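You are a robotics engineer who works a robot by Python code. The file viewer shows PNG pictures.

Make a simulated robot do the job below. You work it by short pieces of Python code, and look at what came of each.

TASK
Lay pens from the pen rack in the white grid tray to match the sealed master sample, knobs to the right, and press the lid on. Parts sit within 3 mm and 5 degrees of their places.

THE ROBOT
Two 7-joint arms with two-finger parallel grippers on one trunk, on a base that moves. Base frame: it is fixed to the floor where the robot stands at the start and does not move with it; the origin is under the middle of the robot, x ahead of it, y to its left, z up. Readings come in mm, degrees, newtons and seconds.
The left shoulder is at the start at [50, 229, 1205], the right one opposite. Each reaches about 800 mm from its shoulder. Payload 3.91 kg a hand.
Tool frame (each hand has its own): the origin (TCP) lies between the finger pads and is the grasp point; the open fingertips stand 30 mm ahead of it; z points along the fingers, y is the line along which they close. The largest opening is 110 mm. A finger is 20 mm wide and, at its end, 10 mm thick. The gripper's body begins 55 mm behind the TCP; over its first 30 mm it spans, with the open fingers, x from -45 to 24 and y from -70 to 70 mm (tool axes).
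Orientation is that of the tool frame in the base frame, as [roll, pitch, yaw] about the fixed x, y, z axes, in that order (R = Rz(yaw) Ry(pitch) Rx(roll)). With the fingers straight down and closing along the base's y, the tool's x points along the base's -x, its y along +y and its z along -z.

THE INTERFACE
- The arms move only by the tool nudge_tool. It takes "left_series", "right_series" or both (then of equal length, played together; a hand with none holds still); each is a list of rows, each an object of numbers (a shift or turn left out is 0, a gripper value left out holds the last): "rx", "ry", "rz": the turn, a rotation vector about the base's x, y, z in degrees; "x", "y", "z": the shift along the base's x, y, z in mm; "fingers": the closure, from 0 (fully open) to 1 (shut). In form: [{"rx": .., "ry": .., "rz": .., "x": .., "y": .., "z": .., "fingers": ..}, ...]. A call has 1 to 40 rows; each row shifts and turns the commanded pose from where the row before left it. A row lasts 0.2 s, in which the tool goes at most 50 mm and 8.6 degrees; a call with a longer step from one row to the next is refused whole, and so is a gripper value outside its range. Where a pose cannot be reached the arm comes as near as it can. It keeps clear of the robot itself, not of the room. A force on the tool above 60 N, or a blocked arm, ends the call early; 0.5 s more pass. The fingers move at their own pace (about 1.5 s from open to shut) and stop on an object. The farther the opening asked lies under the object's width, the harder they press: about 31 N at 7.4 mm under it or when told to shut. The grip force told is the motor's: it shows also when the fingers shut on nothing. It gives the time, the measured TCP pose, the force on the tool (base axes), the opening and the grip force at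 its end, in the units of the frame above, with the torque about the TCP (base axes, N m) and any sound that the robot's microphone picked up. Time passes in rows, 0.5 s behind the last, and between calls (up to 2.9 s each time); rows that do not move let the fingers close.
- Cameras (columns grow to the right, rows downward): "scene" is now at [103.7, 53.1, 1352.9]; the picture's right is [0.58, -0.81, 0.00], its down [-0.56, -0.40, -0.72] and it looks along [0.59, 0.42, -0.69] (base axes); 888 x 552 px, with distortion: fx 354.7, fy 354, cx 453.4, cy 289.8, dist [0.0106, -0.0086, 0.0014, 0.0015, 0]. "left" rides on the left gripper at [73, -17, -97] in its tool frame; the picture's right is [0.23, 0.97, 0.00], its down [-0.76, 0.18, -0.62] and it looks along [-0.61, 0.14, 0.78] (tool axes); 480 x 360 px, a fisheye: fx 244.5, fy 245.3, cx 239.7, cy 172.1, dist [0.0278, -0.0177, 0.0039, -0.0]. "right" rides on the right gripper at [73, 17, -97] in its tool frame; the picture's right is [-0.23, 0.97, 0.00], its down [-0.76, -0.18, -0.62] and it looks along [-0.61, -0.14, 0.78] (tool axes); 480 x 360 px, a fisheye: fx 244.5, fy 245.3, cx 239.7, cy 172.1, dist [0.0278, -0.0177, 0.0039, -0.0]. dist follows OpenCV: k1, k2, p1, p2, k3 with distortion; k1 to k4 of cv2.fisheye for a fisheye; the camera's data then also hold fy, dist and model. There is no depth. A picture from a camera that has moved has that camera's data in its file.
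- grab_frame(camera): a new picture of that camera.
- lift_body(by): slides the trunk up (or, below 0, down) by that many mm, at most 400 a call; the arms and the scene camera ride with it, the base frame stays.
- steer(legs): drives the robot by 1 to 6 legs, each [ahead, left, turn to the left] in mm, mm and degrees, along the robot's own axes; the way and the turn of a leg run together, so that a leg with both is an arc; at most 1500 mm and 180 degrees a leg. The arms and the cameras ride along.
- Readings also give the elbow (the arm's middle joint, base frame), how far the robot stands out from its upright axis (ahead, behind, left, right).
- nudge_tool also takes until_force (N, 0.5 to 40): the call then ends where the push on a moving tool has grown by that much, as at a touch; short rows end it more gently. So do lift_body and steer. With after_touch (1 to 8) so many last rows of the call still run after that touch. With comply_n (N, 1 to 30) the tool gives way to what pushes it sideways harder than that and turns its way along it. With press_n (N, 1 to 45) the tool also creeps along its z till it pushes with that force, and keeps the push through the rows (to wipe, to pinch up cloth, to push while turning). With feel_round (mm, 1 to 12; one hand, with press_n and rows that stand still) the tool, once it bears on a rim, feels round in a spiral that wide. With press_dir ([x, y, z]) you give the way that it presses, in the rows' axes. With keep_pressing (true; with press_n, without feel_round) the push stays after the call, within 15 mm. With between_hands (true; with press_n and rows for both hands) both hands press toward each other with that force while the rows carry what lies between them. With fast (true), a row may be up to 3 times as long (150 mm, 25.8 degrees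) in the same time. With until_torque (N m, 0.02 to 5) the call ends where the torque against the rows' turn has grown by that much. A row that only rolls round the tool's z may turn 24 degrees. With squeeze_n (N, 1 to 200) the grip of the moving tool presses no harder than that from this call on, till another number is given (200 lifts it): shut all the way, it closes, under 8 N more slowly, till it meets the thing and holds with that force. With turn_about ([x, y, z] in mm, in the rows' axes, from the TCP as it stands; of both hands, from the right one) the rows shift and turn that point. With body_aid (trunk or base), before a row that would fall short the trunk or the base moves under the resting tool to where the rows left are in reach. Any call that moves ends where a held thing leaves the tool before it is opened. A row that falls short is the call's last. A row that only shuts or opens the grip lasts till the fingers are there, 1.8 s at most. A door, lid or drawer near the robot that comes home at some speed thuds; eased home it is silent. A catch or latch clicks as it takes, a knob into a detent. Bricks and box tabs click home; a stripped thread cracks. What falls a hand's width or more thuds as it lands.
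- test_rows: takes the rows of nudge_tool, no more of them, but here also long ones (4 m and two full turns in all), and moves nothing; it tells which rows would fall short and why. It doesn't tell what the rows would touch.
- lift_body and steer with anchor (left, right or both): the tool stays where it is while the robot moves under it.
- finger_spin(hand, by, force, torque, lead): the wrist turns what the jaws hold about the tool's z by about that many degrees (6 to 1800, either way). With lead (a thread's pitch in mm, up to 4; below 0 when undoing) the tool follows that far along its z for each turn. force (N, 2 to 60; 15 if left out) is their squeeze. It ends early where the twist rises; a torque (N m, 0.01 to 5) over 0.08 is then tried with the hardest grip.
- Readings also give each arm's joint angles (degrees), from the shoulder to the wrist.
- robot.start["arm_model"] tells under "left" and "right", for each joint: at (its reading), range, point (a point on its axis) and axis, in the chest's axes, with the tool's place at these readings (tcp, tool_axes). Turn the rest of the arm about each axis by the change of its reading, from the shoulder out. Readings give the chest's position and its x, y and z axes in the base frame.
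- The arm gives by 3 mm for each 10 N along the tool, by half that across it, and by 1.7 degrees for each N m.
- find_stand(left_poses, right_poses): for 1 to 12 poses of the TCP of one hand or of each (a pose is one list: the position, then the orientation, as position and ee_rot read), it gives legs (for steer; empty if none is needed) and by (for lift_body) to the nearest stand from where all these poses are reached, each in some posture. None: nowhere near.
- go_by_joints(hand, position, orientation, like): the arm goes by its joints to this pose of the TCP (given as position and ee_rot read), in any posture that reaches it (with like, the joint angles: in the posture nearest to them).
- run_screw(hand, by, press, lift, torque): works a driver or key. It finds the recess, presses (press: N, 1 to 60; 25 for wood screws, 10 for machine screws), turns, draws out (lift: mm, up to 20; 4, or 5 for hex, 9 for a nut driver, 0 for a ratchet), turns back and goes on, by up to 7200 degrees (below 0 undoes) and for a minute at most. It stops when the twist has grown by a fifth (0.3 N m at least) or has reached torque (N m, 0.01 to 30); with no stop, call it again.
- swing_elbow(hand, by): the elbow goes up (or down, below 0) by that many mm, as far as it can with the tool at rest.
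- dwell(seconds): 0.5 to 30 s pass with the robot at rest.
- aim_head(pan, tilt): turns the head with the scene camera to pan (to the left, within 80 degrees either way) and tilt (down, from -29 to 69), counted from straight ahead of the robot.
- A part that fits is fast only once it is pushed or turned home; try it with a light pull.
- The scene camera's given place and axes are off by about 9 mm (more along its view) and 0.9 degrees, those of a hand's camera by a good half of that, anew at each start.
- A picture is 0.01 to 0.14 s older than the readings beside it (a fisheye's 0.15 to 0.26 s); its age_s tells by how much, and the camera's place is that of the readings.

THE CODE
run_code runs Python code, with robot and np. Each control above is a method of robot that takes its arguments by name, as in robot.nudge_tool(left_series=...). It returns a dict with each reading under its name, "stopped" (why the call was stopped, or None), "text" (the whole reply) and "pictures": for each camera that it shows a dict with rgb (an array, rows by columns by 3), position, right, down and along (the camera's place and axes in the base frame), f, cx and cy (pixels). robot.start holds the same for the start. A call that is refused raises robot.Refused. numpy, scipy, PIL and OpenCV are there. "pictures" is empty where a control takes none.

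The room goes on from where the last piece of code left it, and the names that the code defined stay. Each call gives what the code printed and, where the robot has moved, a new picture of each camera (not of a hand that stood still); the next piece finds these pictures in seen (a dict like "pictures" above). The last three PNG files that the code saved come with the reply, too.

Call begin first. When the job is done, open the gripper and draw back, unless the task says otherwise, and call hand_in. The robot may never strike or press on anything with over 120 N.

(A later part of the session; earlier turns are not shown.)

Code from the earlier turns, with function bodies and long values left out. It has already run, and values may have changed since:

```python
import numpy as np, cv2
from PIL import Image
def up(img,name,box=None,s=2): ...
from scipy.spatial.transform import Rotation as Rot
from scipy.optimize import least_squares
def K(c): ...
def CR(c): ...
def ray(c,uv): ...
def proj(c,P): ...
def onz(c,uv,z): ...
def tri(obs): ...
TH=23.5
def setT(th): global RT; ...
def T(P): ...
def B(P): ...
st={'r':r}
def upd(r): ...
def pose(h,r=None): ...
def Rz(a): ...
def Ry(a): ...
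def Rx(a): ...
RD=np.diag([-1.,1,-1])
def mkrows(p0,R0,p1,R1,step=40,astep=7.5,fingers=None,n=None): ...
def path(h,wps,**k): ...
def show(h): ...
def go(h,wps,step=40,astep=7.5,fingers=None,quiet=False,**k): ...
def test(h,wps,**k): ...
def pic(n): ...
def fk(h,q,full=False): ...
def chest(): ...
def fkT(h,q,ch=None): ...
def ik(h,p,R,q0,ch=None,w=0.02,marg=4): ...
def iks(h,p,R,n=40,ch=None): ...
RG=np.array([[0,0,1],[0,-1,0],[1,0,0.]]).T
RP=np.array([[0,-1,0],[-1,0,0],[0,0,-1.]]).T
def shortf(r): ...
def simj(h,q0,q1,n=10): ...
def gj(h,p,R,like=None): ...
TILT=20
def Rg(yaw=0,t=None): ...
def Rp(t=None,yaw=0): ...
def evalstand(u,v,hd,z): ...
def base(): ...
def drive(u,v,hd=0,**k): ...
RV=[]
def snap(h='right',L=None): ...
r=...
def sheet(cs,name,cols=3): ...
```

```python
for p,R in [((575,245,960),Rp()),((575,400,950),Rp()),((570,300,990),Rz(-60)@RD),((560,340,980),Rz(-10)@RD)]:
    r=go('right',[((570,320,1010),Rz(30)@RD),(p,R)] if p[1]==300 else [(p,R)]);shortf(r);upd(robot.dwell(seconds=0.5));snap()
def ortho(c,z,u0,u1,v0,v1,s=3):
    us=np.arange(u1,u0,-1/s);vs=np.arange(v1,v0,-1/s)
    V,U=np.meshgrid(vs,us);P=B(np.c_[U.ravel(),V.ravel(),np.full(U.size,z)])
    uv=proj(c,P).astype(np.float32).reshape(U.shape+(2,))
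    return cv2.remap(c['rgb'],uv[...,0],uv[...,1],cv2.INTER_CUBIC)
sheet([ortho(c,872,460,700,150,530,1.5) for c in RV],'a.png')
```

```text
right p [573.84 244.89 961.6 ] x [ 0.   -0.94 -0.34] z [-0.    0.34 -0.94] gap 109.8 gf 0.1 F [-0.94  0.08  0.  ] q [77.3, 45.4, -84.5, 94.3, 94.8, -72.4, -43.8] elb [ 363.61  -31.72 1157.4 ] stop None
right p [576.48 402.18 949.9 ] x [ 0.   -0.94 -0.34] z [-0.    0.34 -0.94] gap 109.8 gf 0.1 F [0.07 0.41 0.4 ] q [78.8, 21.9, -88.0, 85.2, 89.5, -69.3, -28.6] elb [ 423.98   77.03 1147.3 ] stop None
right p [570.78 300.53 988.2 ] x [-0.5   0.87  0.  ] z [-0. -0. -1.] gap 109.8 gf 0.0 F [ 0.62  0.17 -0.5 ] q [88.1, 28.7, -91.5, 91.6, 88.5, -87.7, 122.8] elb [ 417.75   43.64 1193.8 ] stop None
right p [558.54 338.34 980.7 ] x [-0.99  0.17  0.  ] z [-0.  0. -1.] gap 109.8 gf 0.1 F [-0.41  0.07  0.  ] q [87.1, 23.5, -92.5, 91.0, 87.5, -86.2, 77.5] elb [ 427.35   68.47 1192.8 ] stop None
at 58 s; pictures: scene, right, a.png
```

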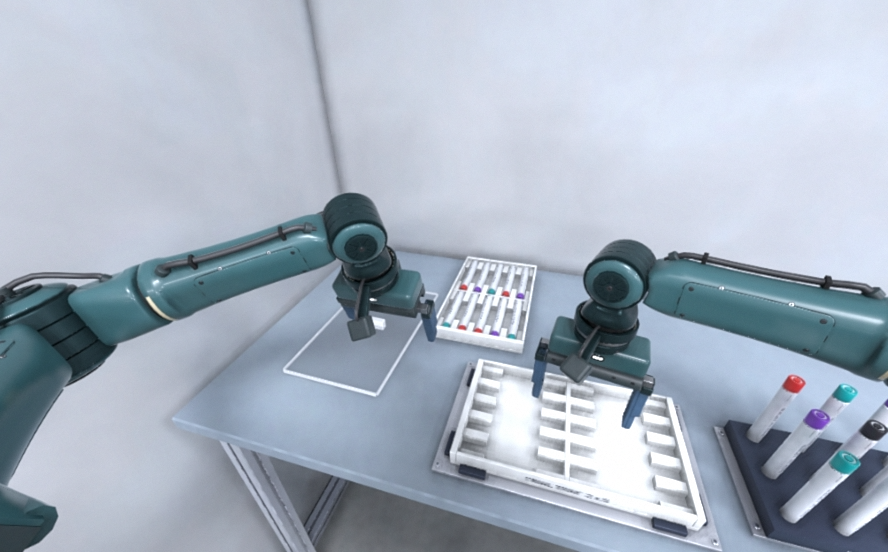

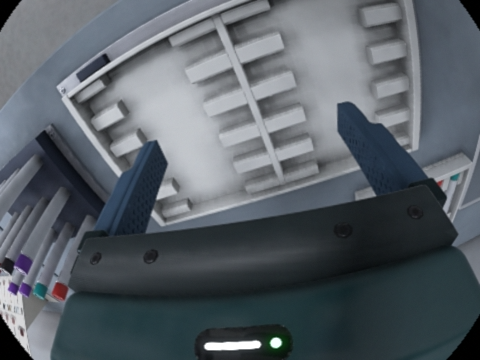

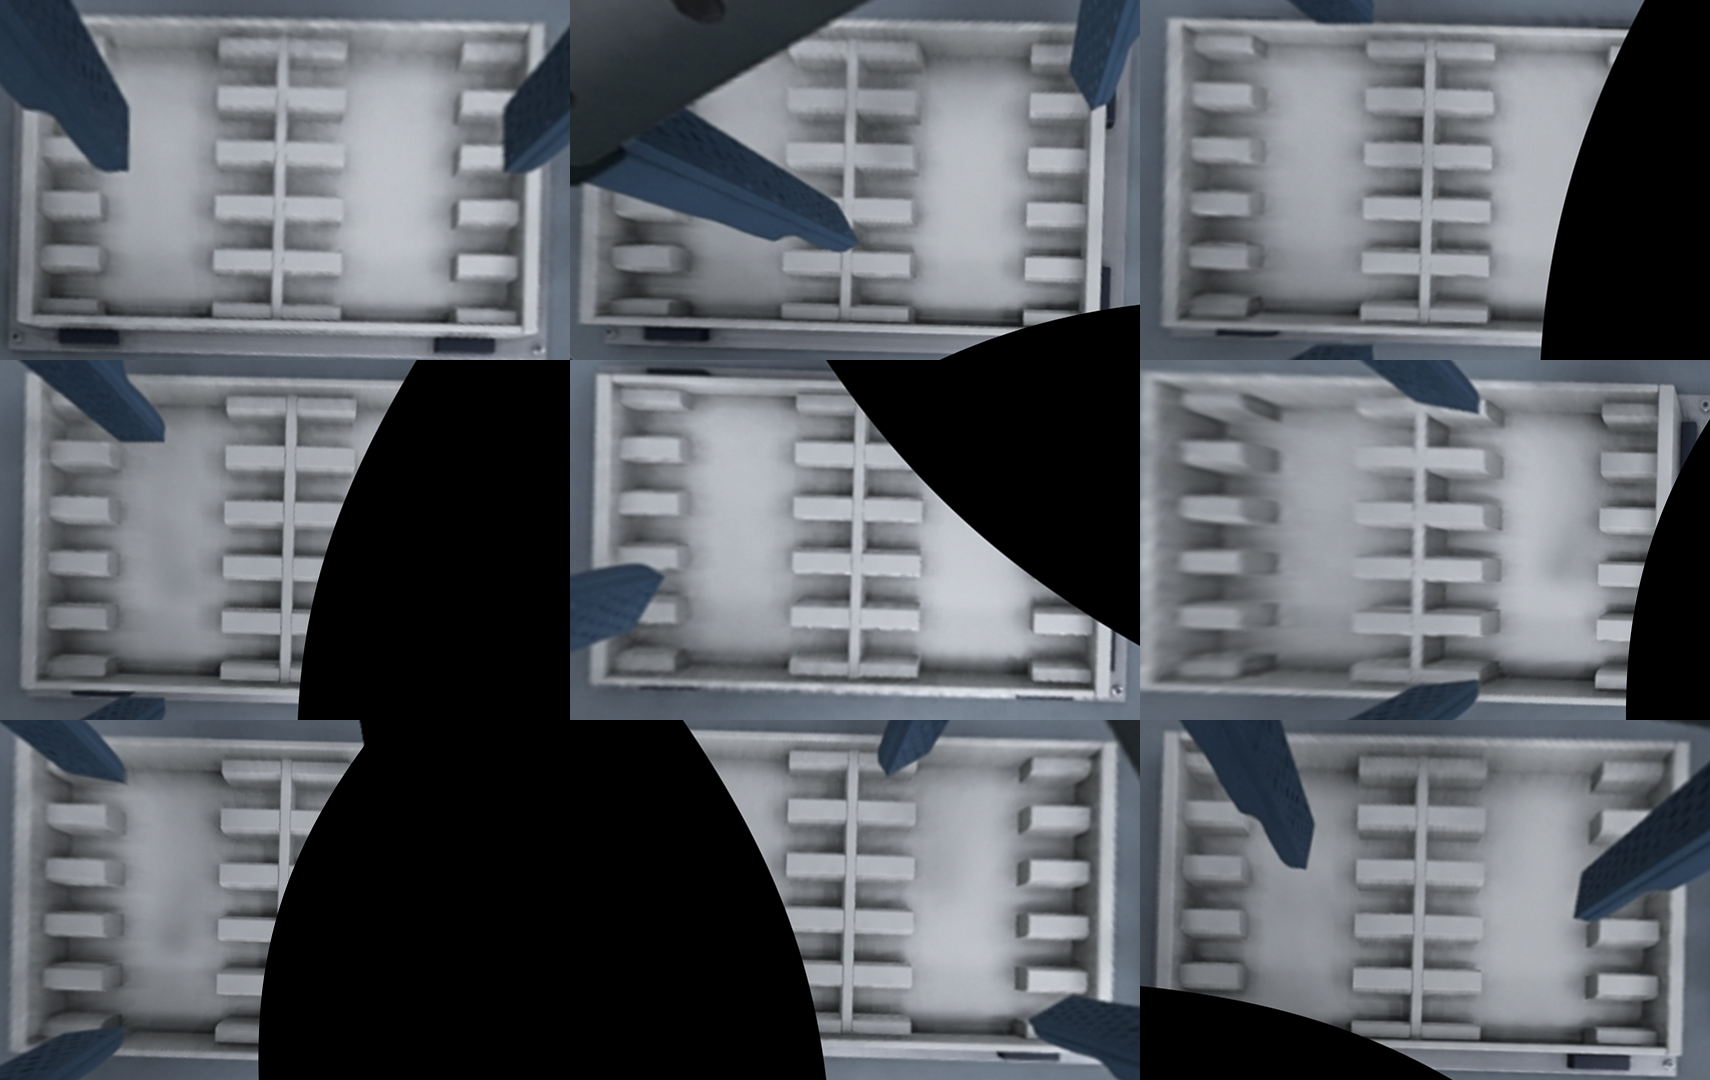

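```python
from scipy.ndimage import map_coordinates, gaussian_filter
maskR=np.ones((360,480),np.uint8)
cv2.fillPoly(maskR,[np.array([(147,140),(160,140),(168,165),(150,235),(85,240),(120,175)]),np.array([(335,100),(352,100),(385,122),(445,190),(380,200),(338,130)]),np.array([(0,245),(75,235),(250,213),(430,183),(479,183),(479,359),(0,359)])],0)
maskR[RV[0]['rgb'].max(2)<6]=0
maskR=cv2.erode(maskR,np.ones((9,9),np.uint8),borderValue=0,borderType=cv2.BORDER_CONSTANT)
def adj(c,x,e=None):
    R=CR(c);U,_,Vt=np.linalg.svd(R);R=U@Vt
    d=dict(c);d['position']=np.array(c['position'])+R@x[:3];R2=R@Rot.from_rotvec(x[3:6],degrees=True).as_matrix()
    if e is not None:
        d['position']=d['position']+e[:3];R2=Rot.from_rotvec(e[3:],degrees=True).as_matrix()@R2
    d['right'],d['down'],d['along']=R2.T;return d
names=['cu','cv','yaw','p','w','zd','a','b','L','W','zr','cw','zc','Li','Wi']
m0=np.array([578,342,-1.2,36,14,872,42.5,119,170,101,880,3,872,163,98.])
def edges(m):
    cu,cv,yaw,p,w,zd,a,b,L,W,zr,cw,zc,Li,Wi=m;P=[];N=[];H=[]
    def add(u,v,z,n,h): P.append((u,v,z));N.append(n);H.append(h)
    for k in(-1.5,-.5,.5,1.5):
        for sv in(-1,1):
            for su in(-1,1):
                for v in(12,22,32,128,136,144): add(k*p+su*w/2,sv*v,zd,(su,0,0),14)
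            for du in(-3,3):
                add(k*p+du,sv*a,zd,(0,sv,0),14);add(k*p+du,sv*b,zd,(0,-sv,0),14)
    for k in(-2,-1,0,1,2):
        for sv in(-1,1):
            for du in(-4,4): add(k*p+du,sv*cw,zc,(0,sv,0),14)
    for s in(-1,1):
        for v in np.linspace(-150,150,13): add(s*W,v,zr,(s,0,0),24)
        for u in np.linspace(-90,90,9): add(u,s*L,zr,(0,s,0),24); add(u,s*Li,zr,(0,-s,0),24)
    Rm=Rz(yaw);return B(np.array(P)@Rm.T+[cu,cv,0]),B(np.array(N,float)@Rm.T),np.array(H)
def findobs(views,m,x,E,rng,mask):
    P,N,H=edges(m);obs=[]
    for i,c in enumerate(views):
        d=adj(c,x,E[i]);g=gaussian_filter(c['rgb'].astype(float)[...,0],0.6)
        uv=proj(d,P);Tn=np.cross(N,[0,0,1]);t=proj(d,P+Tn)-uv;t/=np.linalg.norm(t,axis=1)[:,None]
        n=np.c_[t[:,1],-t[:,0]];sc=((proj(d,P+N)-uv)*n).sum(1);n*=np.sign(sc)[:,None];sc=abs(sc)
        hid=((d['position']-P)*N).sum(1)<-3
        for j in range(len(P)):
            if not hid[j] or sc[j]<0.45: continue
            a,b=np.round(uv[j]).astype(int)
            if not(0<=a<480 and 0<=b<360) or not mask[b,a]: continue
            R_=max(1.5,rng*sc[j]);s=np.arange(-R_,R_+.01,.1)
            pr=np.mean([map_coordinates(g,(uv[j]+t[j]*k+s[:,None]*n[j])[:,::-1].T,order=3,prefilter=False) for k in(-1,0,1)],0)
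            gr=-np.gradient(pr,.1);k=gr.argmax()
            if gr[k]>5 and 0<k<len(s)-1: obs.append((i,j,*(uv[j]+s[k]*n[j]),*n[j]))
    return np.array(obs)
def fit(views,m,x,E,obs,fixx=False,sp=0.3,sr=0.08):
    nv=len(views);I=obs[:,0].astype(int);J=obs[:,1].astype(int);x0=x.copy()
    def f(z):
        m=z[:15];x=z[15:21];E=z[21:].reshape(nv,6);P=edges(m)[0];res=np.zeros(len(obs))
        for i in range(nv):
            s=I==i
            if s.any(): res[s]=((proj(adj(views[i],x,E[i]),P[J[s]])-obs[s,2:4])*obs[s,4:6]).sum(1)
        res=np.sign(res)*np.sqrt(np.log1p((res/.5)**2))
        return np.r_[res,((x-x0)*100 if fixx else x/[4,4,4,.5,.5,.5]),(E/[sp,sp,sp,sr,sr,sr]).ravel(),(m-m0)/20]
    s=least_squares(f,np.r_[m,x,E.ravel()],max_nfev=15)
    return s.x[:15],s.x[15:21],s.x[21:].reshape(nv,6),s.fun[:len(obs)]
m=m0.copy();xR=np.zeros(6);E=np.zeros((len(RV),6))
for rng in(4,3,2,1.5):
    obs=findobs(RV,m,xR,E,rng,maskR);m,xR,E,res=fit(RV,m,xR,E,obs)
    print(len(obs),np.median(abs(res))*.5,dict(zip(names,np.round(m,2).tolist())),xR)
print(E)
def overlay(c,m,s=3):
    im=cv2.resize(c['rgb'],None,fx=s,fy=s,interpolation=cv2.INTER_CUBIC)
    for q in proj(c,edges(m)[0]): cv2.circle(im,tuple(np.round((q+.5)*s-.5).astype(int).tolist()),2,(255,0,0),-1)
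    return im
Image.fromarray(overlay(adj(RV[8],xR),m)[:750]).save('a.png');Image.fromarray(overlay(adj(RV[5],xR),m)[:750]).save('b.png')
```

```text
563 0.14278235506514023 {'cu': 581.67, 'cv': 341.02, 'yaw': -1.45, 'p': 35.94, 'w': 14.82, 'zd': 881.19, 'a': 42.17, 'b': 118.46, 'L': 165.45, 'W': 98.49, 'zr': 890.4, 'cw': 3.48, 'zc': 881.24, 'Li': 163.0, 'Wi': 98.0} [-4.48  5.44 -3.32 -0.26  0.49  0.26]
704 0.14182881229817484 {'cu': 582.01, 'cv': 340.91, 'yaw': -1.47, 'p': 35.95, 'w': 14.96, 'zd': 880.89, 'a': 42.25, 'b': 118.42, 'L': 165.44, 'W': 98.55, 'zr': 890.26, 'cw': 3.43, 'zc': 881.14, 'Li': 163.0, 'Wi': 98.0} [-4.58  5.35 -3.42 -0.27  0.45  0.23]
711 0.13824524855749343 {'cu': 582.0, 'cv': 340.93, 'yaw': -1.47, 'p': 35.95, 'w': 14.96, 'zd': 880.89, 'a': 42.24, 'b': 118.44, 'L': 165.42, 'W': 98.55, 'zr': 890.26, 'cw': 3.43, 'zc': 881.12, 'Li': 163.0, 'Wi': 98.0} [-4.59  5.33 -3.42 -0.27  0.45  0.23]
710 0.12835989038598677 {'cu': 582.0, 'cv': 340.93, 'yaw': -1.47, 'p': 35.95, 'w': 14.96, 'zd': 880.9, 'a': 42.24, 'b': 118.44, 'L': 165.43, 'W': 98.55, 'zr': 890.25, 'cw': 3.43, 'zc': 881.12, 'Li': 163.0, 'Wi': 98.0} [-4.59  5.35 -3.43 -0.27  0.45  0.23]
[[ 0.2  -0.01 -0.36  0.    0.02 -0.08]
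 [ 0.13 -0.28  0.14 -0.07 -0.07  0.03]
 [ 0.08  0.19  0.22  0.08  0.02  0.01]
 [-0.4   0.27 -0.26  0.02  0.12 -0.03]
 [ 0.16 -0.38 -0.01 -0.08 -0.04  0.04]
 [-0.1  -0.04 -0.45 -0.08  0.03 -0.03]
 [ 0.3  -0.05  0.7   0.1  -0.02  0.01]
 [-0.41  0.11 -0.02  0.01  0.11  0.02]
 [ 0.04  0.18  0.04  0.01 -0.01  0.04]]
at 58 s; pictures: a.png, b.png
```

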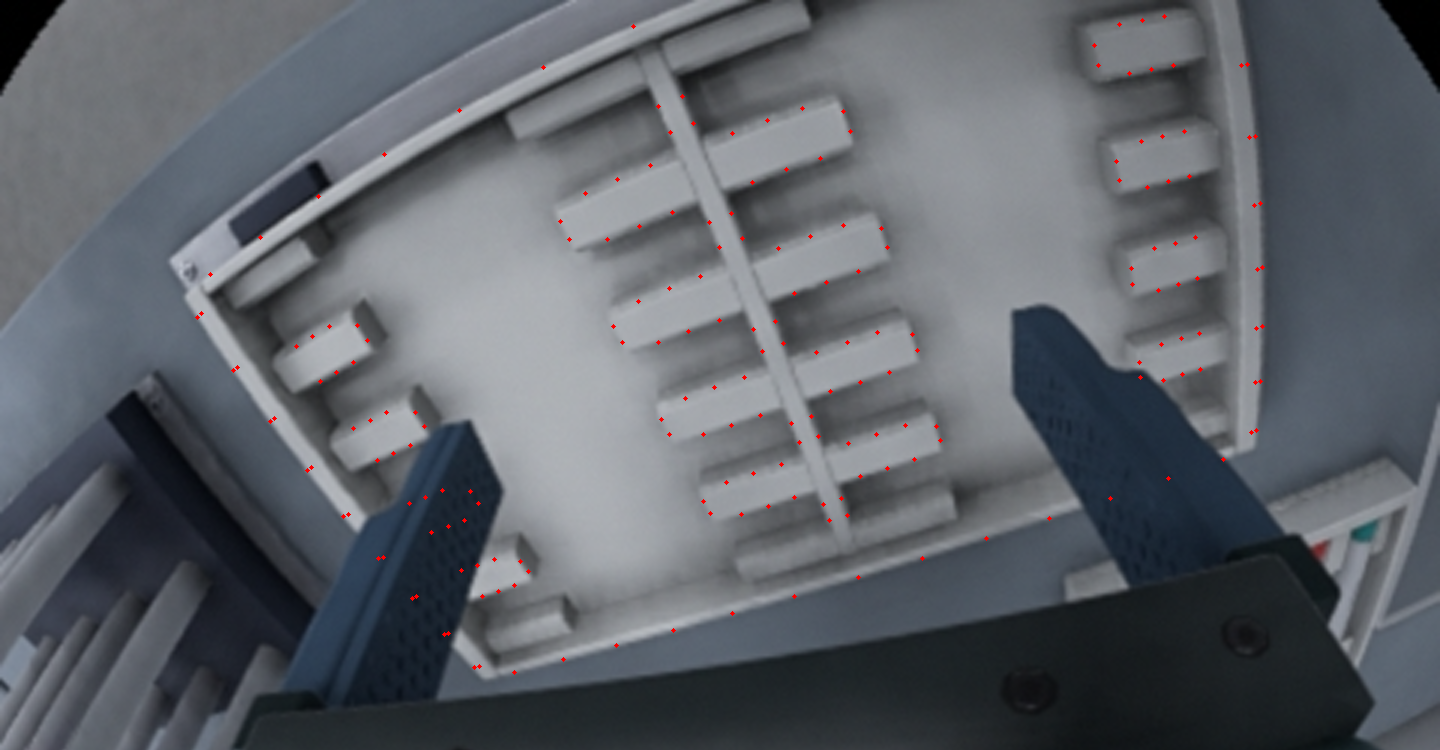

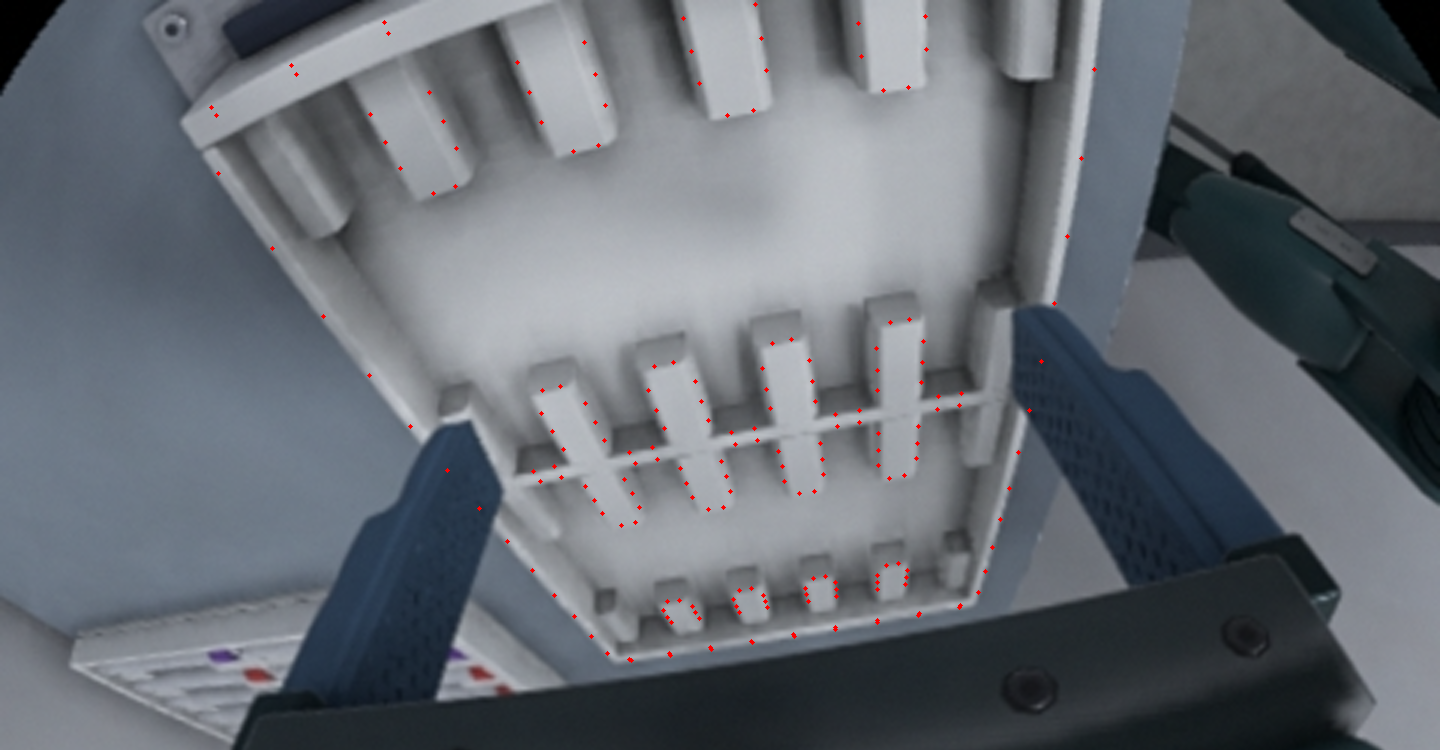

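```python
c=RV[8];p,R=c['tool']
for sx in(10,-10):
    for sy in(54.9,-54.9):
        P=B(p+R@np.array([sx,sy,30]));print(sx,sy,(proj(c,P)+.5)*3-.5,(proj(adj(c,xR),P)+.5)*3-.5)
tm=m.copy()
def tray(u,v,z): return Rz(tm[2])@np.array([u,v,0.])+[tm[0],tm[1],z]
Rv=Rz(tm[2])@RP
r=go('right',[(tray(0,-80,930),Rv)],fingers=0.8)
r=go('right',[(tray(0,-80,912),Rv)])
r=go('right',[(tray(0,-80,885),Rv)],step=1,until_force=3);print(r['text'])
```

```text
10 54.9 [985.05 318.29] [992.16 294.36]
10 -54.9 [460.76 427.39] [480.16 401.69]
-10 54.9 [988.55 404.86] [995.36 379.1 ]
-10 -54.9 [496.7  500.13] [514.09 474.49]
right p [580.52 260.74 931.  ] x [-0.03 -1.    0.  ] z [-0.  0. -1.] gap 22.5 gf 0.2 F [-0.45 -0.02  0.1 ] q [83.1, 32.7, -96.2, 89.1, 84.5, -80.0, -31.3] elb [ 404.93   25.44 1175.1 ] stop None
right p [581.41 263.3  913.2 ] x [-0.03 -1.    0.  ] z [-0.01  0.   -1.  ] gap 22.5 gf 0.0 F [ 0.28 -0.12  0.2 ] q [81.2, 32.1, -96.8, 87.9, 83.1, -78.4, -31.5] elb [ 404.99   26.84 1166.9 ] stop None
right p [579.54 261.5  893.7 ] x [-0.03 -1.   -0.  ] z [ 0.  0. -1.] gap 22.5 gf 0.1 F [ 0.26 -0.66 -0.2 ] q [81.3, 32.1, -99.5, 87.8, 82.9, -75.4, -31.1] elb [ 402.29   25.39 1160.8 ] stop stopped in row 20 (right hand): the force on the tool changed by as much as was asked; the commanded pose now lies on the row's line, as far along as the tool got
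t: 66.2
left_position: [288.2, 810.1, 1026.4]
left_ee_rot: [180.0, 19.6, -156.5]
left_force: [0.2, -0.3, 1.0]
left_wrist_torque: [-0.01, 0.0, 0.02]
left_finger_gap: 109.6
left_gripper_force: 0.0
left_joint angles: [72.9, 50.2, -68.0, 108.8, 66.2, -90.3, 53.9]
left_elbow: [-28.8, 924.2, 1146.7]
right_position: [427.2, 470.9, 893.7]
right_ee_rot: [-179.8, 0.1, -68.0]
right_force: [0.5, -0.5, -0.2]
right_wrist_torque: [-0.02, -0.01, 0.0]
right_finger_gap: 22.5
right_gripper_force: 0.1
right_joint angles: [81.3, 32.1, -99.5, 87.8, 82.9, -75.4, -31.1]
right_elbow: [358.8, 183.7, 1160.8]
right joints allow a turn about the tool's z of: [200.0, -140.0]
trunk travel left (down, up): [-424.0, 79.0]
robot x, y, heading: [-83.3, 403.9, 23.7]
stands out: [550.0, 295.0, 525.0, 443.0]
chest position: [-82.9, 403.9, 1203.6]
chest axes: [[0.9171, 0.3988, 0.0], [-0.3988, 0.9171, 0.0], [0.0, 0.0, 1.0]]
head pan, tilt: [15.0, 35.1]
stopped in row 20 (right hand): the force on the tool changed by as much as was asked; the commanded pose now lies on the row's line, as far along as the tool got
at 66 s; pictures: scene, right
```

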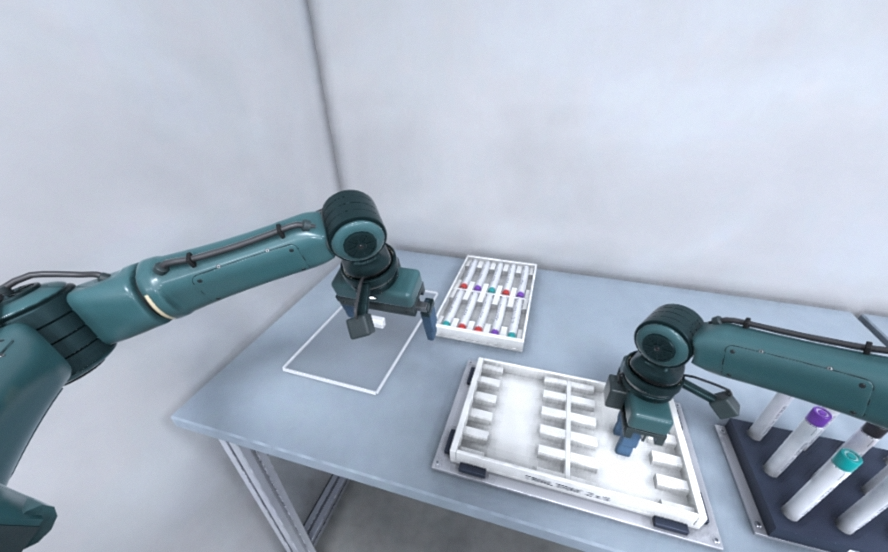

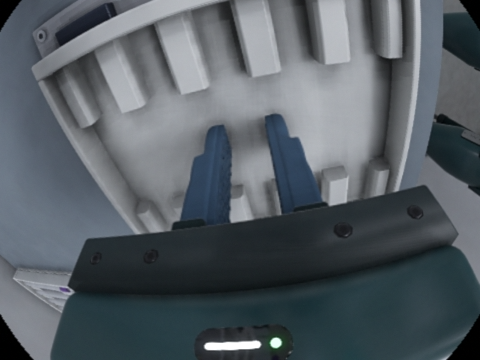

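```python
cT=snap(L=[])
r=go('right',[(tray(0,-80,940),Rv)])
def rect(c,o,e1,e2,a0,a1,b0,b1,s=10):
    A,Bb=np.meshgrid(np.arange(a0,a1,1/s),np.arange(b1,b0,-1/s))
    P=B(np.array(o)+A.ravel()[:,None]*np.array(e1)+Bb.ravel()[:,None]*np.array(e2))
    uv=proj(c,P).astype(np.float32).reshape(A.shape+(2,))
    return cv2.remap(c['rgb'],uv[...,0],uv[...,1],cv2.INTER_CUBIC)
ims=[]
for i,vv in((5,-42.24),(6,118.44),(3,118.44),(7,-118.44)):
    im=rect(adj(RV[i],xR,E[i]),tray(0,vv,0),Rz(tm[2])[:,0],(0,0,1),-70,70,855,890)
    im=cv2.normalize(im,None,0,255,cv2.NORM_MINMAX)
    for z in range(860,890,5): cv2.line(im,(0,(890-z)*10),(30,(890-z)*10),(255,0,0),1);cv2.putText(im,str(z),(32,(890-z)*10+4),0,.4,(255,0,0))
    ims.append(im)
sheet(ims,'a.png',1)
c=adj(cT,xR);im=overlay(c,tm,4);p,R=cT['tool']
for sx in(10,-10):
    for sy in(11.25,-11.25):
        cv2.circle(im,tuple(np.round((proj(c,B(p+R@np.array([sx,sy,30])))+.5)*4-.5).astype(int).tolist()),3,(0,255,0),-1)
Image.fromarray(im[:900,300:1600]).save('b.png')
```

```text
right p [580.42 261.01 941.2 ] x [-0.03 -1.    0.01] z [-0.   -0.01 -1.  ] gap 22.5 gf 0.0 F [-0.38 -0.38 -0.2 ] q [85.4, 33.1, -96.9, 90.3, 85.9, -81.0, -30.5] elb [ 404.22   22.81 1180.6 ] stop None
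at 67 s; pictures: scene, right, a.png, b.png
```

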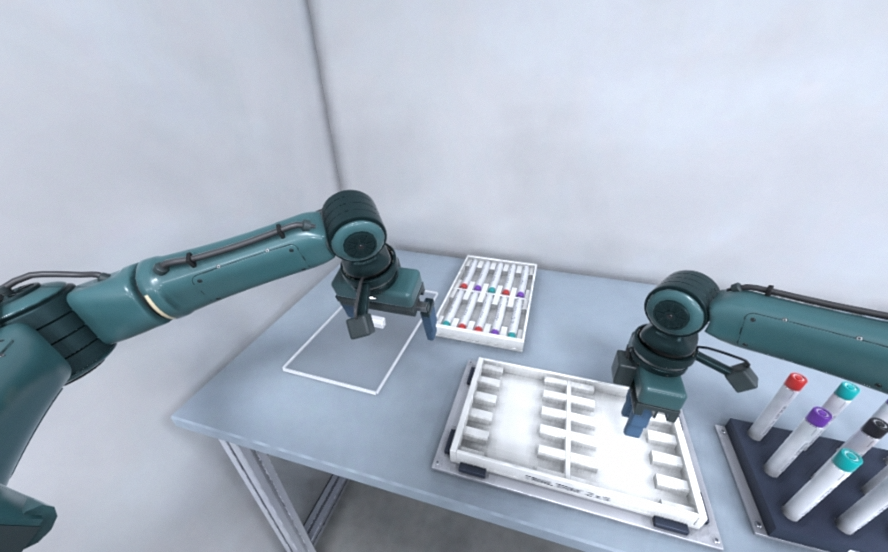

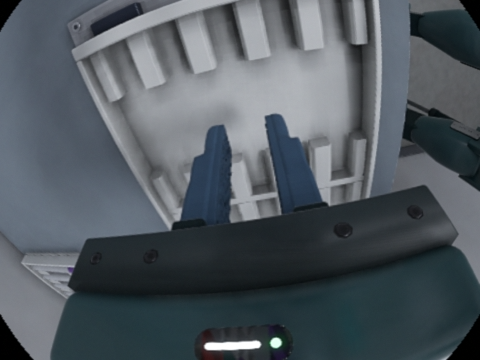

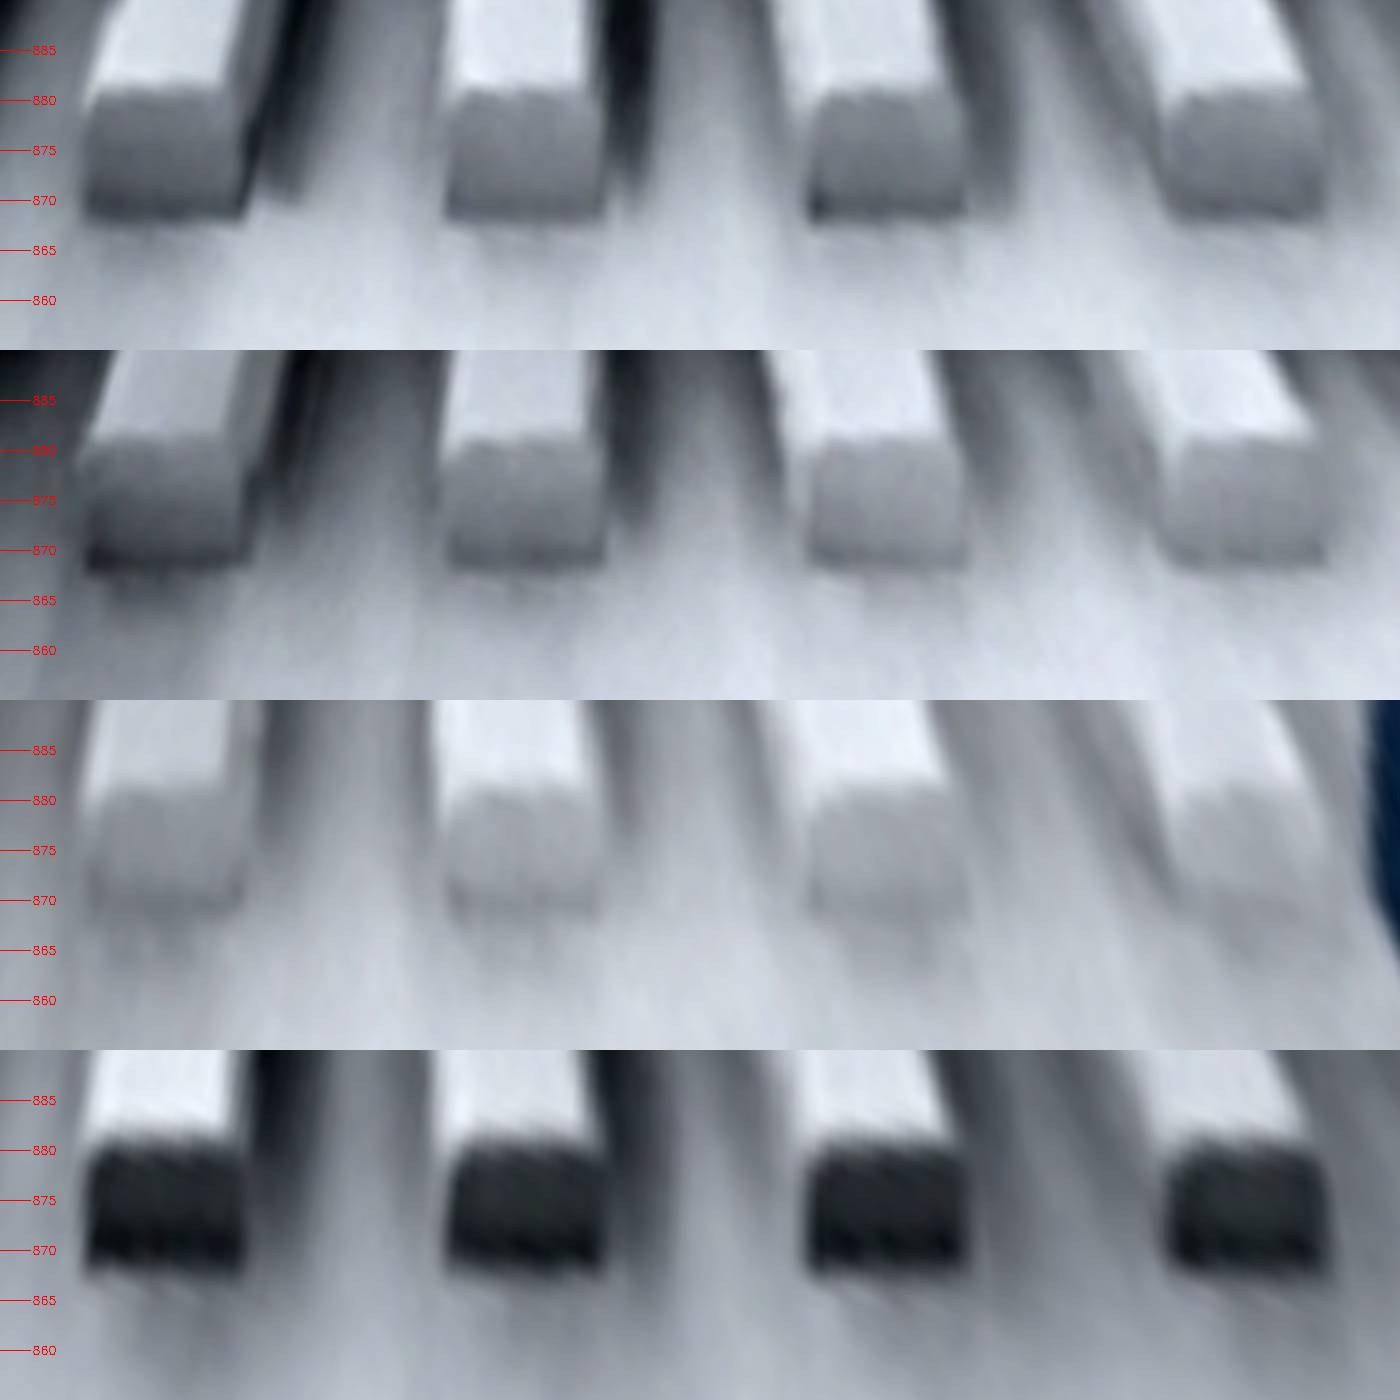

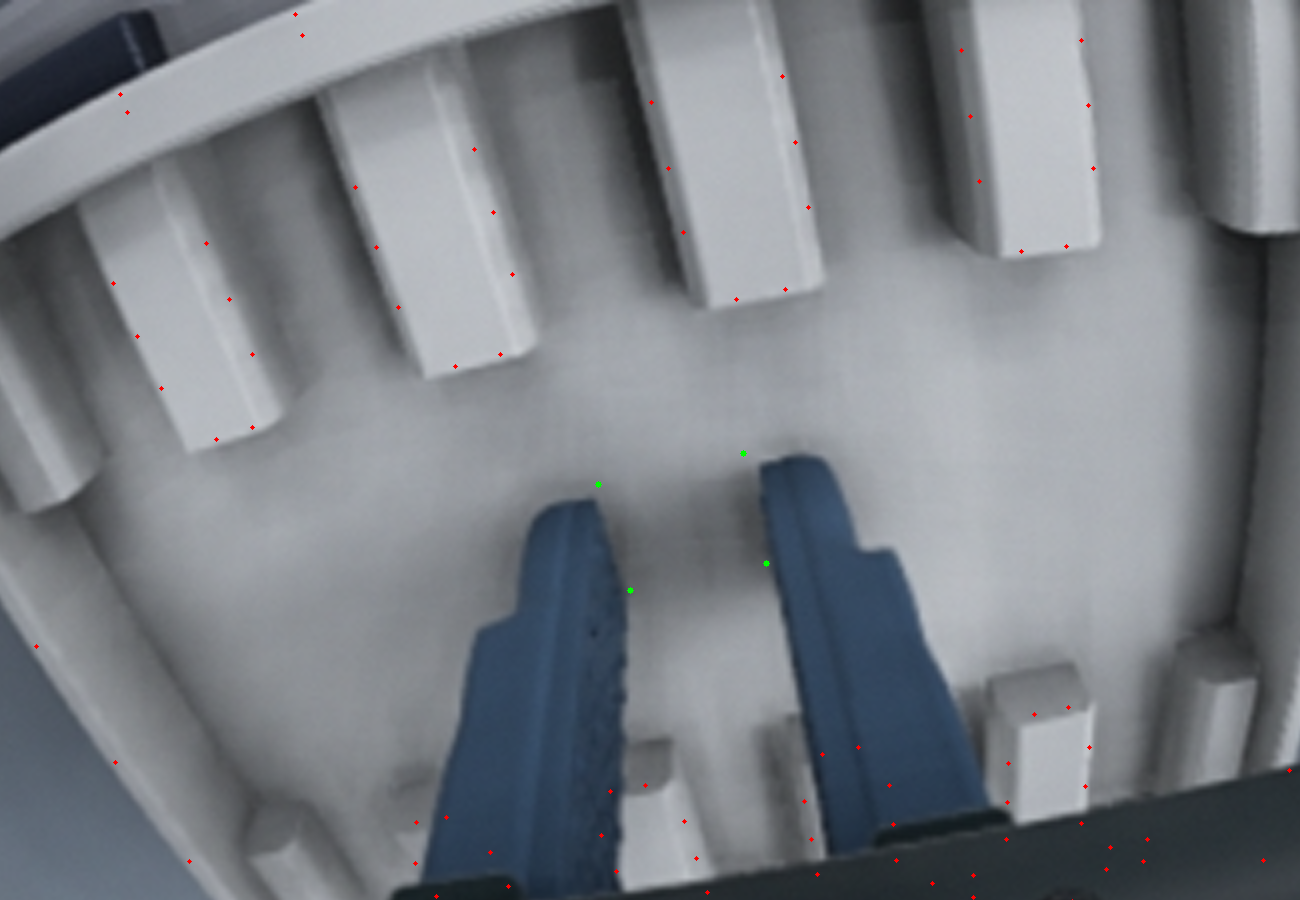

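```python
tipobs=[(cT,10,-1,22.5,(223.6,124.6)),(cT,10,1,22.5,(264.9,115.6)),(RV[8],10,1,109.8,(337.3,103.0)),(RV[8],-10,1,109.8,(337.3,130.3)),(RV[8],10,-1,109.8,(156.3,140.0)),(RV[8],-10,-1,109.8,(167.3,162.3))]
def tipres(x,g):
    out=[]
    for c,sx,sy,gap,uv in tipobs:
        p,R=c['tool'];out+=list(proj(adj(c,x),B(p+R@np.array([np.sign(sx)*(10+g[0]),sy*(gap/2+g[1]),30+g[2]])))-uv)
    return np.array(out)
views=RV+[cT];E=np.vstack([E[:9],np.zeros(6)])
maskT=maskR.copy();maskT[105:,165:335]=0
def fit2(m,x,E,g,obs):
    nv=len(views);I=obs[:,0].astype(int);J=obs[:,1].astype(int)
    def f(z):
        m=z[:15];x=z[15:21];g=z[21:24];E=z[24:].reshape(nv,6);P=edges(m)[0];res=np.zeros(len(obs))
        for i in range(nv):
            s=I==i
            if s.any(): res[s]=((proj(adj(views[i],x,E[i]),P[J[s]])-obs[s,2:4])*obs[s,4:6]).sum(1)
        res=np.sign(res)*np.sqrt(np.log1p((res/.5)**2))
        return np.r_[res,x/[4,4,4,.5,.5,.5],(E/[.3,.3,.3,.08,.08,.08]).ravel(),(m-m0)/20,tipres(x,g)/.5,g/[.7,1,.7],(m[5]-13-863.6)/.5]
    s=least_squares(f,np.r_[m,x,g,E.ravel()],max_nfev=15)
    return s.x[:15],s.x[15:21],s.x[24:].reshape(nv,6),s.x[21:24]
g=np.zeros(3)
for rng in(2,2,1.5):
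    o1=findobs(RV,m,xR,E,rng,maskR);o2=findobs([cT],m,xR,E[9:],rng,maskT);o2[:,0]=9
    m,xR,E,g=fit2(m,xR,E,g,np.vstack([o1,o2]))
print(dict(zip(names,np.round(m,2).tolist())),xR,g);print(tipres(xR,g));print(E)
tm=m.copy()
```

```text
{'cu': 582.15, 'cv': 340.94, 'yaw': -1.31, 'p': 35.94, 'w': 14.89, 'zd': 876.92, 'a': 42.28, 'b': 117.56, 'L': 165.61, 'W': 98.62, 'zr': 886.06, 'cw': 3.43, 'zc': 877.62, 'Li': 163.0, 'Wi': 98.0} [-5.54  2.69 -0.12 -0.28  0.63  0.16] [-0.31  1.49 -1.34]
[-1.25  1.17 -0.2   1.38 -0.75 -1.25 -0.28 -0.62 -0.01 -1.21  0.43  0.33]
[[ 0.25  0.05 -0.29  0.01 -0.01 -0.07]
 [ 0.2  -0.09  0.28 -0.02 -0.08  0.04]
 [ 0.    0.28  0.27  0.1   0.03  0.02]
 [-0.62  0.25 -0.16  0.02  0.16 -0.02]
 [ 0.2  -0.47  0.09 -0.09 -0.05  0.04]
 [-0.06 -0.28 -0.49 -0.12  0.01 -0.05]
 [ 0.35 -0.82  0.64 -0.01 -0.02  0.01]
 [-0.16  0.22  0.02  0.03  0.05  0.04]
 [ 0.09  0.39  0.17  0.03 -0.03  0.06]
 [-0.25  0.46 -0.64  0.01  0.07  0.01]]
at 67 s; pictures: none, as the robot has not moved
```

```python
r=go('right',[((560,330,1080),Rz(60)@RD)],fingers=0)
drive(0,300)
KV=[]
r=go('right',[((520,300,1020),Rz(0)@RD)]);upd(robot.dwell(seconds=0.5));c=snap(L=KV)
def locate(views,mask,m=None):
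    m=(tm if m is None else m).copy();Z=np.zeros((len(views),6))
    for rng in(3,2,1.5):
        obs=findobs(views,m,xR,Z,rng,mask);I=obs[:,0].astype(int);J=obs[:,1].astype(int);mb=m.copy()
        def mk(z):
            q=mb.copy();q[:3]+=z[:3];q[[5,10,12]]+=z[3];return q
        def f(z):
            P=edges(mk(z))[0];res=np.zeros(len(obs))
            for i in range(len(views)):
                s=I==i
                if s.any(): res[s]=((proj(adj(views[i],xR),P[J[s]])-obs[s,2:4])*obs[s,4:6]).sum(1)
            return np.sign(res)*np.sqrt(np.log1p((res/.5)**2))
        s=least_squares(f,np.zeros(4));m=mk(s.x)
    print('tray offset',(m-tm)[[0,1,2,5]],len(obs),np.median(abs(s.fun))*.5);return m
locate([c],maskR)
for p,R in [((500,100,1100),RD),((500,-10,1110),RD),((520,-40,1110),Rz(70)@RD)]:
    r=go('right',[(p,R)]);shortf(r);upd(robot.dwell(seconds=0.5));snap(L=KV)
sheet(KV,'a.png',2)
```

```text
right p [ 561.94  327.6  1078.4 ] x [-0.5  -0.87 -0.01] z [ 0.01  0.01 -1.  ] gap 109.3 gf 1.6 F [ 0.41 -1.05 -0.1 ] q [99.3, 25.2, -90.2, 91.0, 98.2, -93.1, 6.2] elb [ 418.76   62.51 1246.  ] stop None
base [  4.42 300.57   0.  ] None
right p [ 520.46  300.93 1019.6 ] x [-1.  0. -0.] z [ 0.    0.01 -1.  ] gap 110.1 gf 0.1 F [-0.37  0.16 -0.3 ] q [93.2, 8.6, -93.7, 70.4, 94.1, -87.8, 61.7] elb [ 359.2    46.42 1216.6 ] stop None
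tray offset [ 0.85 -0.01 -0.02  0.7 ] 90 0.09849233914374855
right p [ 498.15   99.41 1098.4 ] x [-1. -0.  0.] z [-0.  0. -1.] gap 110.1 gf 0.0 F [-0.26 -0.1   0.5 ] q [102.5, 41.0, -92.3, 90.7, 99.6, -95.6, 49.8] elb [ 292.33 -115.66 1255.1 ] stop None
right p [ 499.91  -10.4  1109.1 ] x [-1. -0.  0.] z [-0.  0. -1.] gap 110.1 gf 0.2 F [-0.89 -0.05  0.3 ] q [104.0, 53.2, -92.7, 87.7, 98.2, -98.7, 34.8] elb [ 246.63 -165.58 1253.1 ] stop None
right p [ 522.58  -39.78 1112.2 ] x [-0.34 -0.94  0.  ] z [ 0. -0. -1.] gap 110.1 gf 0.1 F [ 0.25  0.33 -0.1 ] q [102.1, 52.2, -90.8, 80.0, 95.6, -100.0, -41.8] elb [ 249.13 -162.85 1246.6 ] stop None
at 80 s; pictures: scene, right, left, a.png
```

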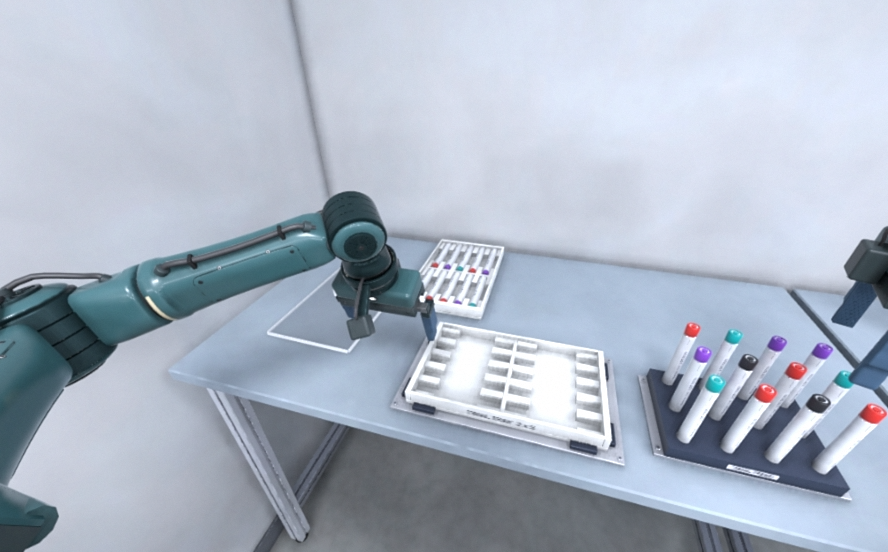

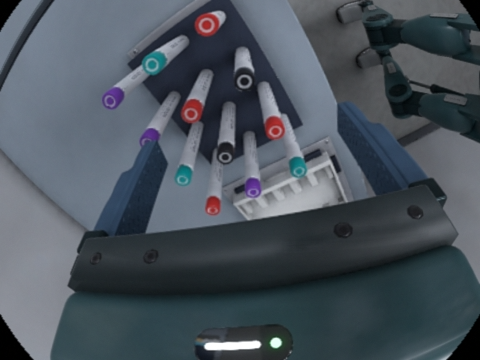

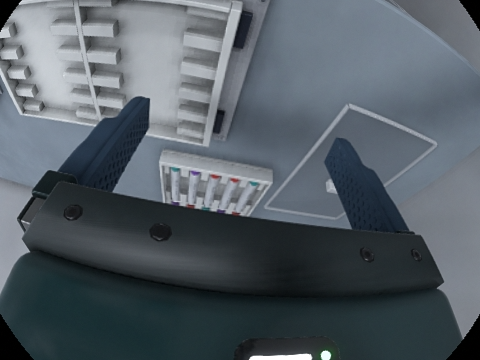

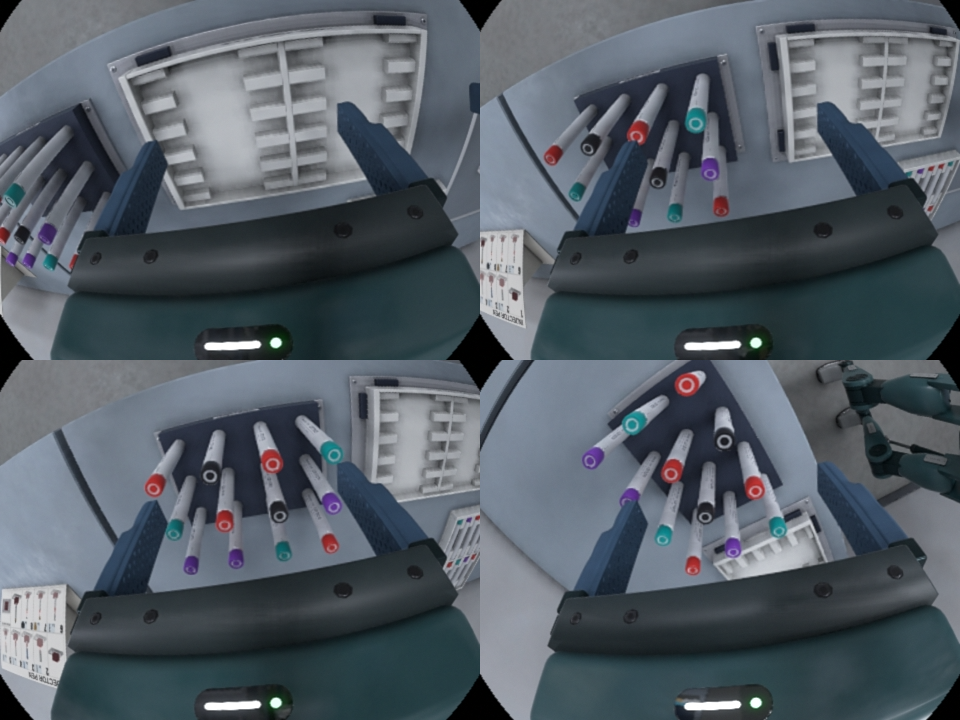

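```python
picks={'F1':[(214,123),(335,95),(298,168)],'F2':[(156,133),(272,104),(277,132)],'F3':[(109,146),(211,115),(245,81)],'F4':[(70,158),(155,129),(207,25)],
'M1':[(231,172),(334,147),(254,190)],'M2':[(178,181),(280,155),(226,156)],'M3':[None,(224,164),(191,115)],'M4':[(95,194),(175,173),(153,64)],
'B1':[(242,210),(332,186),(213,208)],'B2':[(194,215),(283,193),(184,179)],'B3':[(154,220),(236,201),None],'B4':[None,(191,208),(112,100)]}
def ringfit(c,P,rng=4):
    s=5;im=ortho(c,P[2],P[0]-14,P[0]+14,P[1]-14,P[1]+14,s).astype(np.float32).min(2)
    yy,xx=np.mgrid[-40:41,-40:41]/s;rr=np.hypot(xx,yy);best=None
    for r0 in(4,4.5,5):
        t=np.exp(-(rr-r0)**2/2/1.0**2).astype(np.float32)
        mm=cv2.matchTemplate(im,t,cv2.TM_CCOEFF_NORMED);_,v,_,l=cv2.minMaxLoc(mm)
        if best is None or v>best[0]: best=(v,l,r0)
    v,l,r0=best;Q=np.array([P[0]+14-(l[1]+40)/s,P[1]+14-(l[0]+40)/s,P[2]]);return Q,v
tops={}
for k,pp in picks.items():
    ob=[(adj(KV[i+1],xR),uv) for i,uv in enumerate(pp) if uv]
    P=T(tri(ob)[0]);o2=[];sc=[]
    for c,uv in ob:
        Q,v=ringfit(c,P);o2.append((c,proj(c,B(Q))));sc.append(v)
    P2,res=tri(o2);tops[k]=T(P2);print(k,tops[k],np.round(sc,2),np.abs(res).max())
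test('right',[((480,0,1120),Rz(180-45)@RD),((440,40,1100),Rg(0,55)),((440,70,1000),Rg())])
```

```text
F1 [ 519.93   69.06 1005.88] [0.91 0.87 0.47] 1.1
F2 [ 518.62   11.47 1005.99] [0.88 0.9  0.88] 0.9
F3 [ 517.2   -46.37 1006.14] [0.81 0.96 0.97] 1.0
F4 [ 515.96 -104.08 1005.67] [0.46 0.79 0.96] 1.1
M1 [ 577.78   67.88 1005.84] [0.84 0.83 0.56] 0.9
M2 [ 576.07   10.16 1006.29] [0.8  0.86 0.9 ] 0.8
M3 [ 573.5   -47.91 1007.66] [0.82 0.96] 0.4
M4 [ 573.72 -105.38 1005.5 ] [0.28 0.65 0.92] 0.9
B1 [ 635.22   66.46 1006.17] [0.55 0.66 0.57] 0.5
B2 [ 633.96    8.86 1005.77] [0.43 0.49 0.68] 0.5
B3 [ 634.85  -49.83 1004.46] [0.41 0.62] 0.1
B4 [ 629.69 -106.4  1006.97] [0.35 0.81] 0.4
every row is in reach
at 80 s; pictures: scene
```

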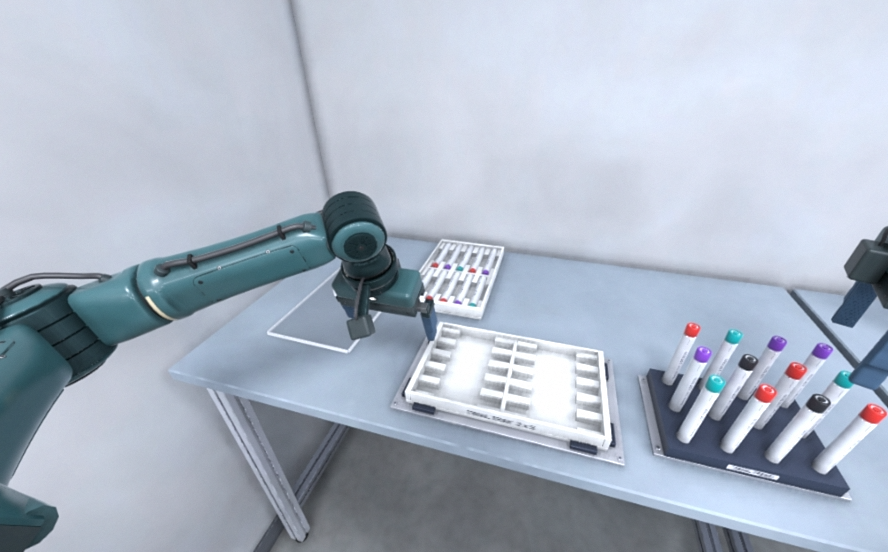

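```python
YW=-1.33
def rack(k,z):
    i='FMB'.index(k[0]);j=int(k[1])-1
    return np.array([519.95,69.1,z])+Rz(YW)@np.array([57.7*i,-57.7*j,0])
print({k:(tops[k]-rack(k,1006)).round(1).tolist() for k in tops})
r=go('right',[((480,0,1120),Rz(180-45)@RD),((440,40,1100),Rg(0,55))]);shortf(r)
r=go('right',[((440,70,985),Rg(YW))]);shortf(r);upd(robot.dwell(seconds=0.5));c=snap(L=KV)
def rectpen(c,k,s=8,a=30,z0=850,z1=1020):
    P=rack(k,0);d=P-T(c['position']);d[2]=0;d/=np.linalg.norm(d);e1=np.cross(d,[0,0,1])
    im=rect(c,P,e1,(0,0,1),-a,a,z0,z1,s)
    for z in range(z0,z1,10): cv2.line(im,(0,(z1-z)*s),(20,(z1-z)*s),(255,255,0),1);cv2.putText(im,str(z),(22,(z1-z)*s+4),0,.4,(255,255,0))
    for x in(-9,0,9): cv2.line(im,((a+x)*s,0),((a+x)*s,im.shape[0]),(0,255,0),1)
    return im
sheet([rectpen(adj(c,xR),k,6) for k in('F1','F2','F3','F4')],'a.png',4)
```

```text
{'F1': [-0.0, -0.0, -0.1], 'F2': [0.0, 0.1, -0.0], 'F3': [-0.1, -0.1, 0.1], 'F4': [0.0, -0.1, -0.3], 'M1': [0.2, 0.1, -0.2], 'M2': [-0.2, 0.1, 0.3], 'M3': [-1.5, -0.3, 1.7], 'M4': [0.1, -0.1, -0.5], 'B1': [-0.1, 0.0, 0.2], 'B2': [-0.0, 0.1, -0.2], 'B3': [2.2, -0.9, -1.5], 'B4': [-1.6, 0.2, 1.0]}
right p [ 438.36   40.89 1099.3 ] x [ 0.82 -0.    0.57] z [ 0.57 -0.01 -0.82] gap 110.1 gf 0.1 F [ 0.28 -0.12 -0.1 ] q [97.8, 70.3, -87.6, 131.8, 67.4, -79.4, -116.4] elb [ 172.32 -213.85 1224.1 ] stop None
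right p [441.54  68.52 984.  ] x [ 0.35 -0.    0.94] z [ 0.94 -0.01 -0.35] gap 110.1 gf 0.0 F [-0.6   0.37 -0.1 ] q [68.4, 65.2, -106.1, 136.5, -16.5, -74.0, -77.8] elb [ 186.8  -201.61 1148.6 ] stop None
at 86 s; pictures: scene, right, a.png
```

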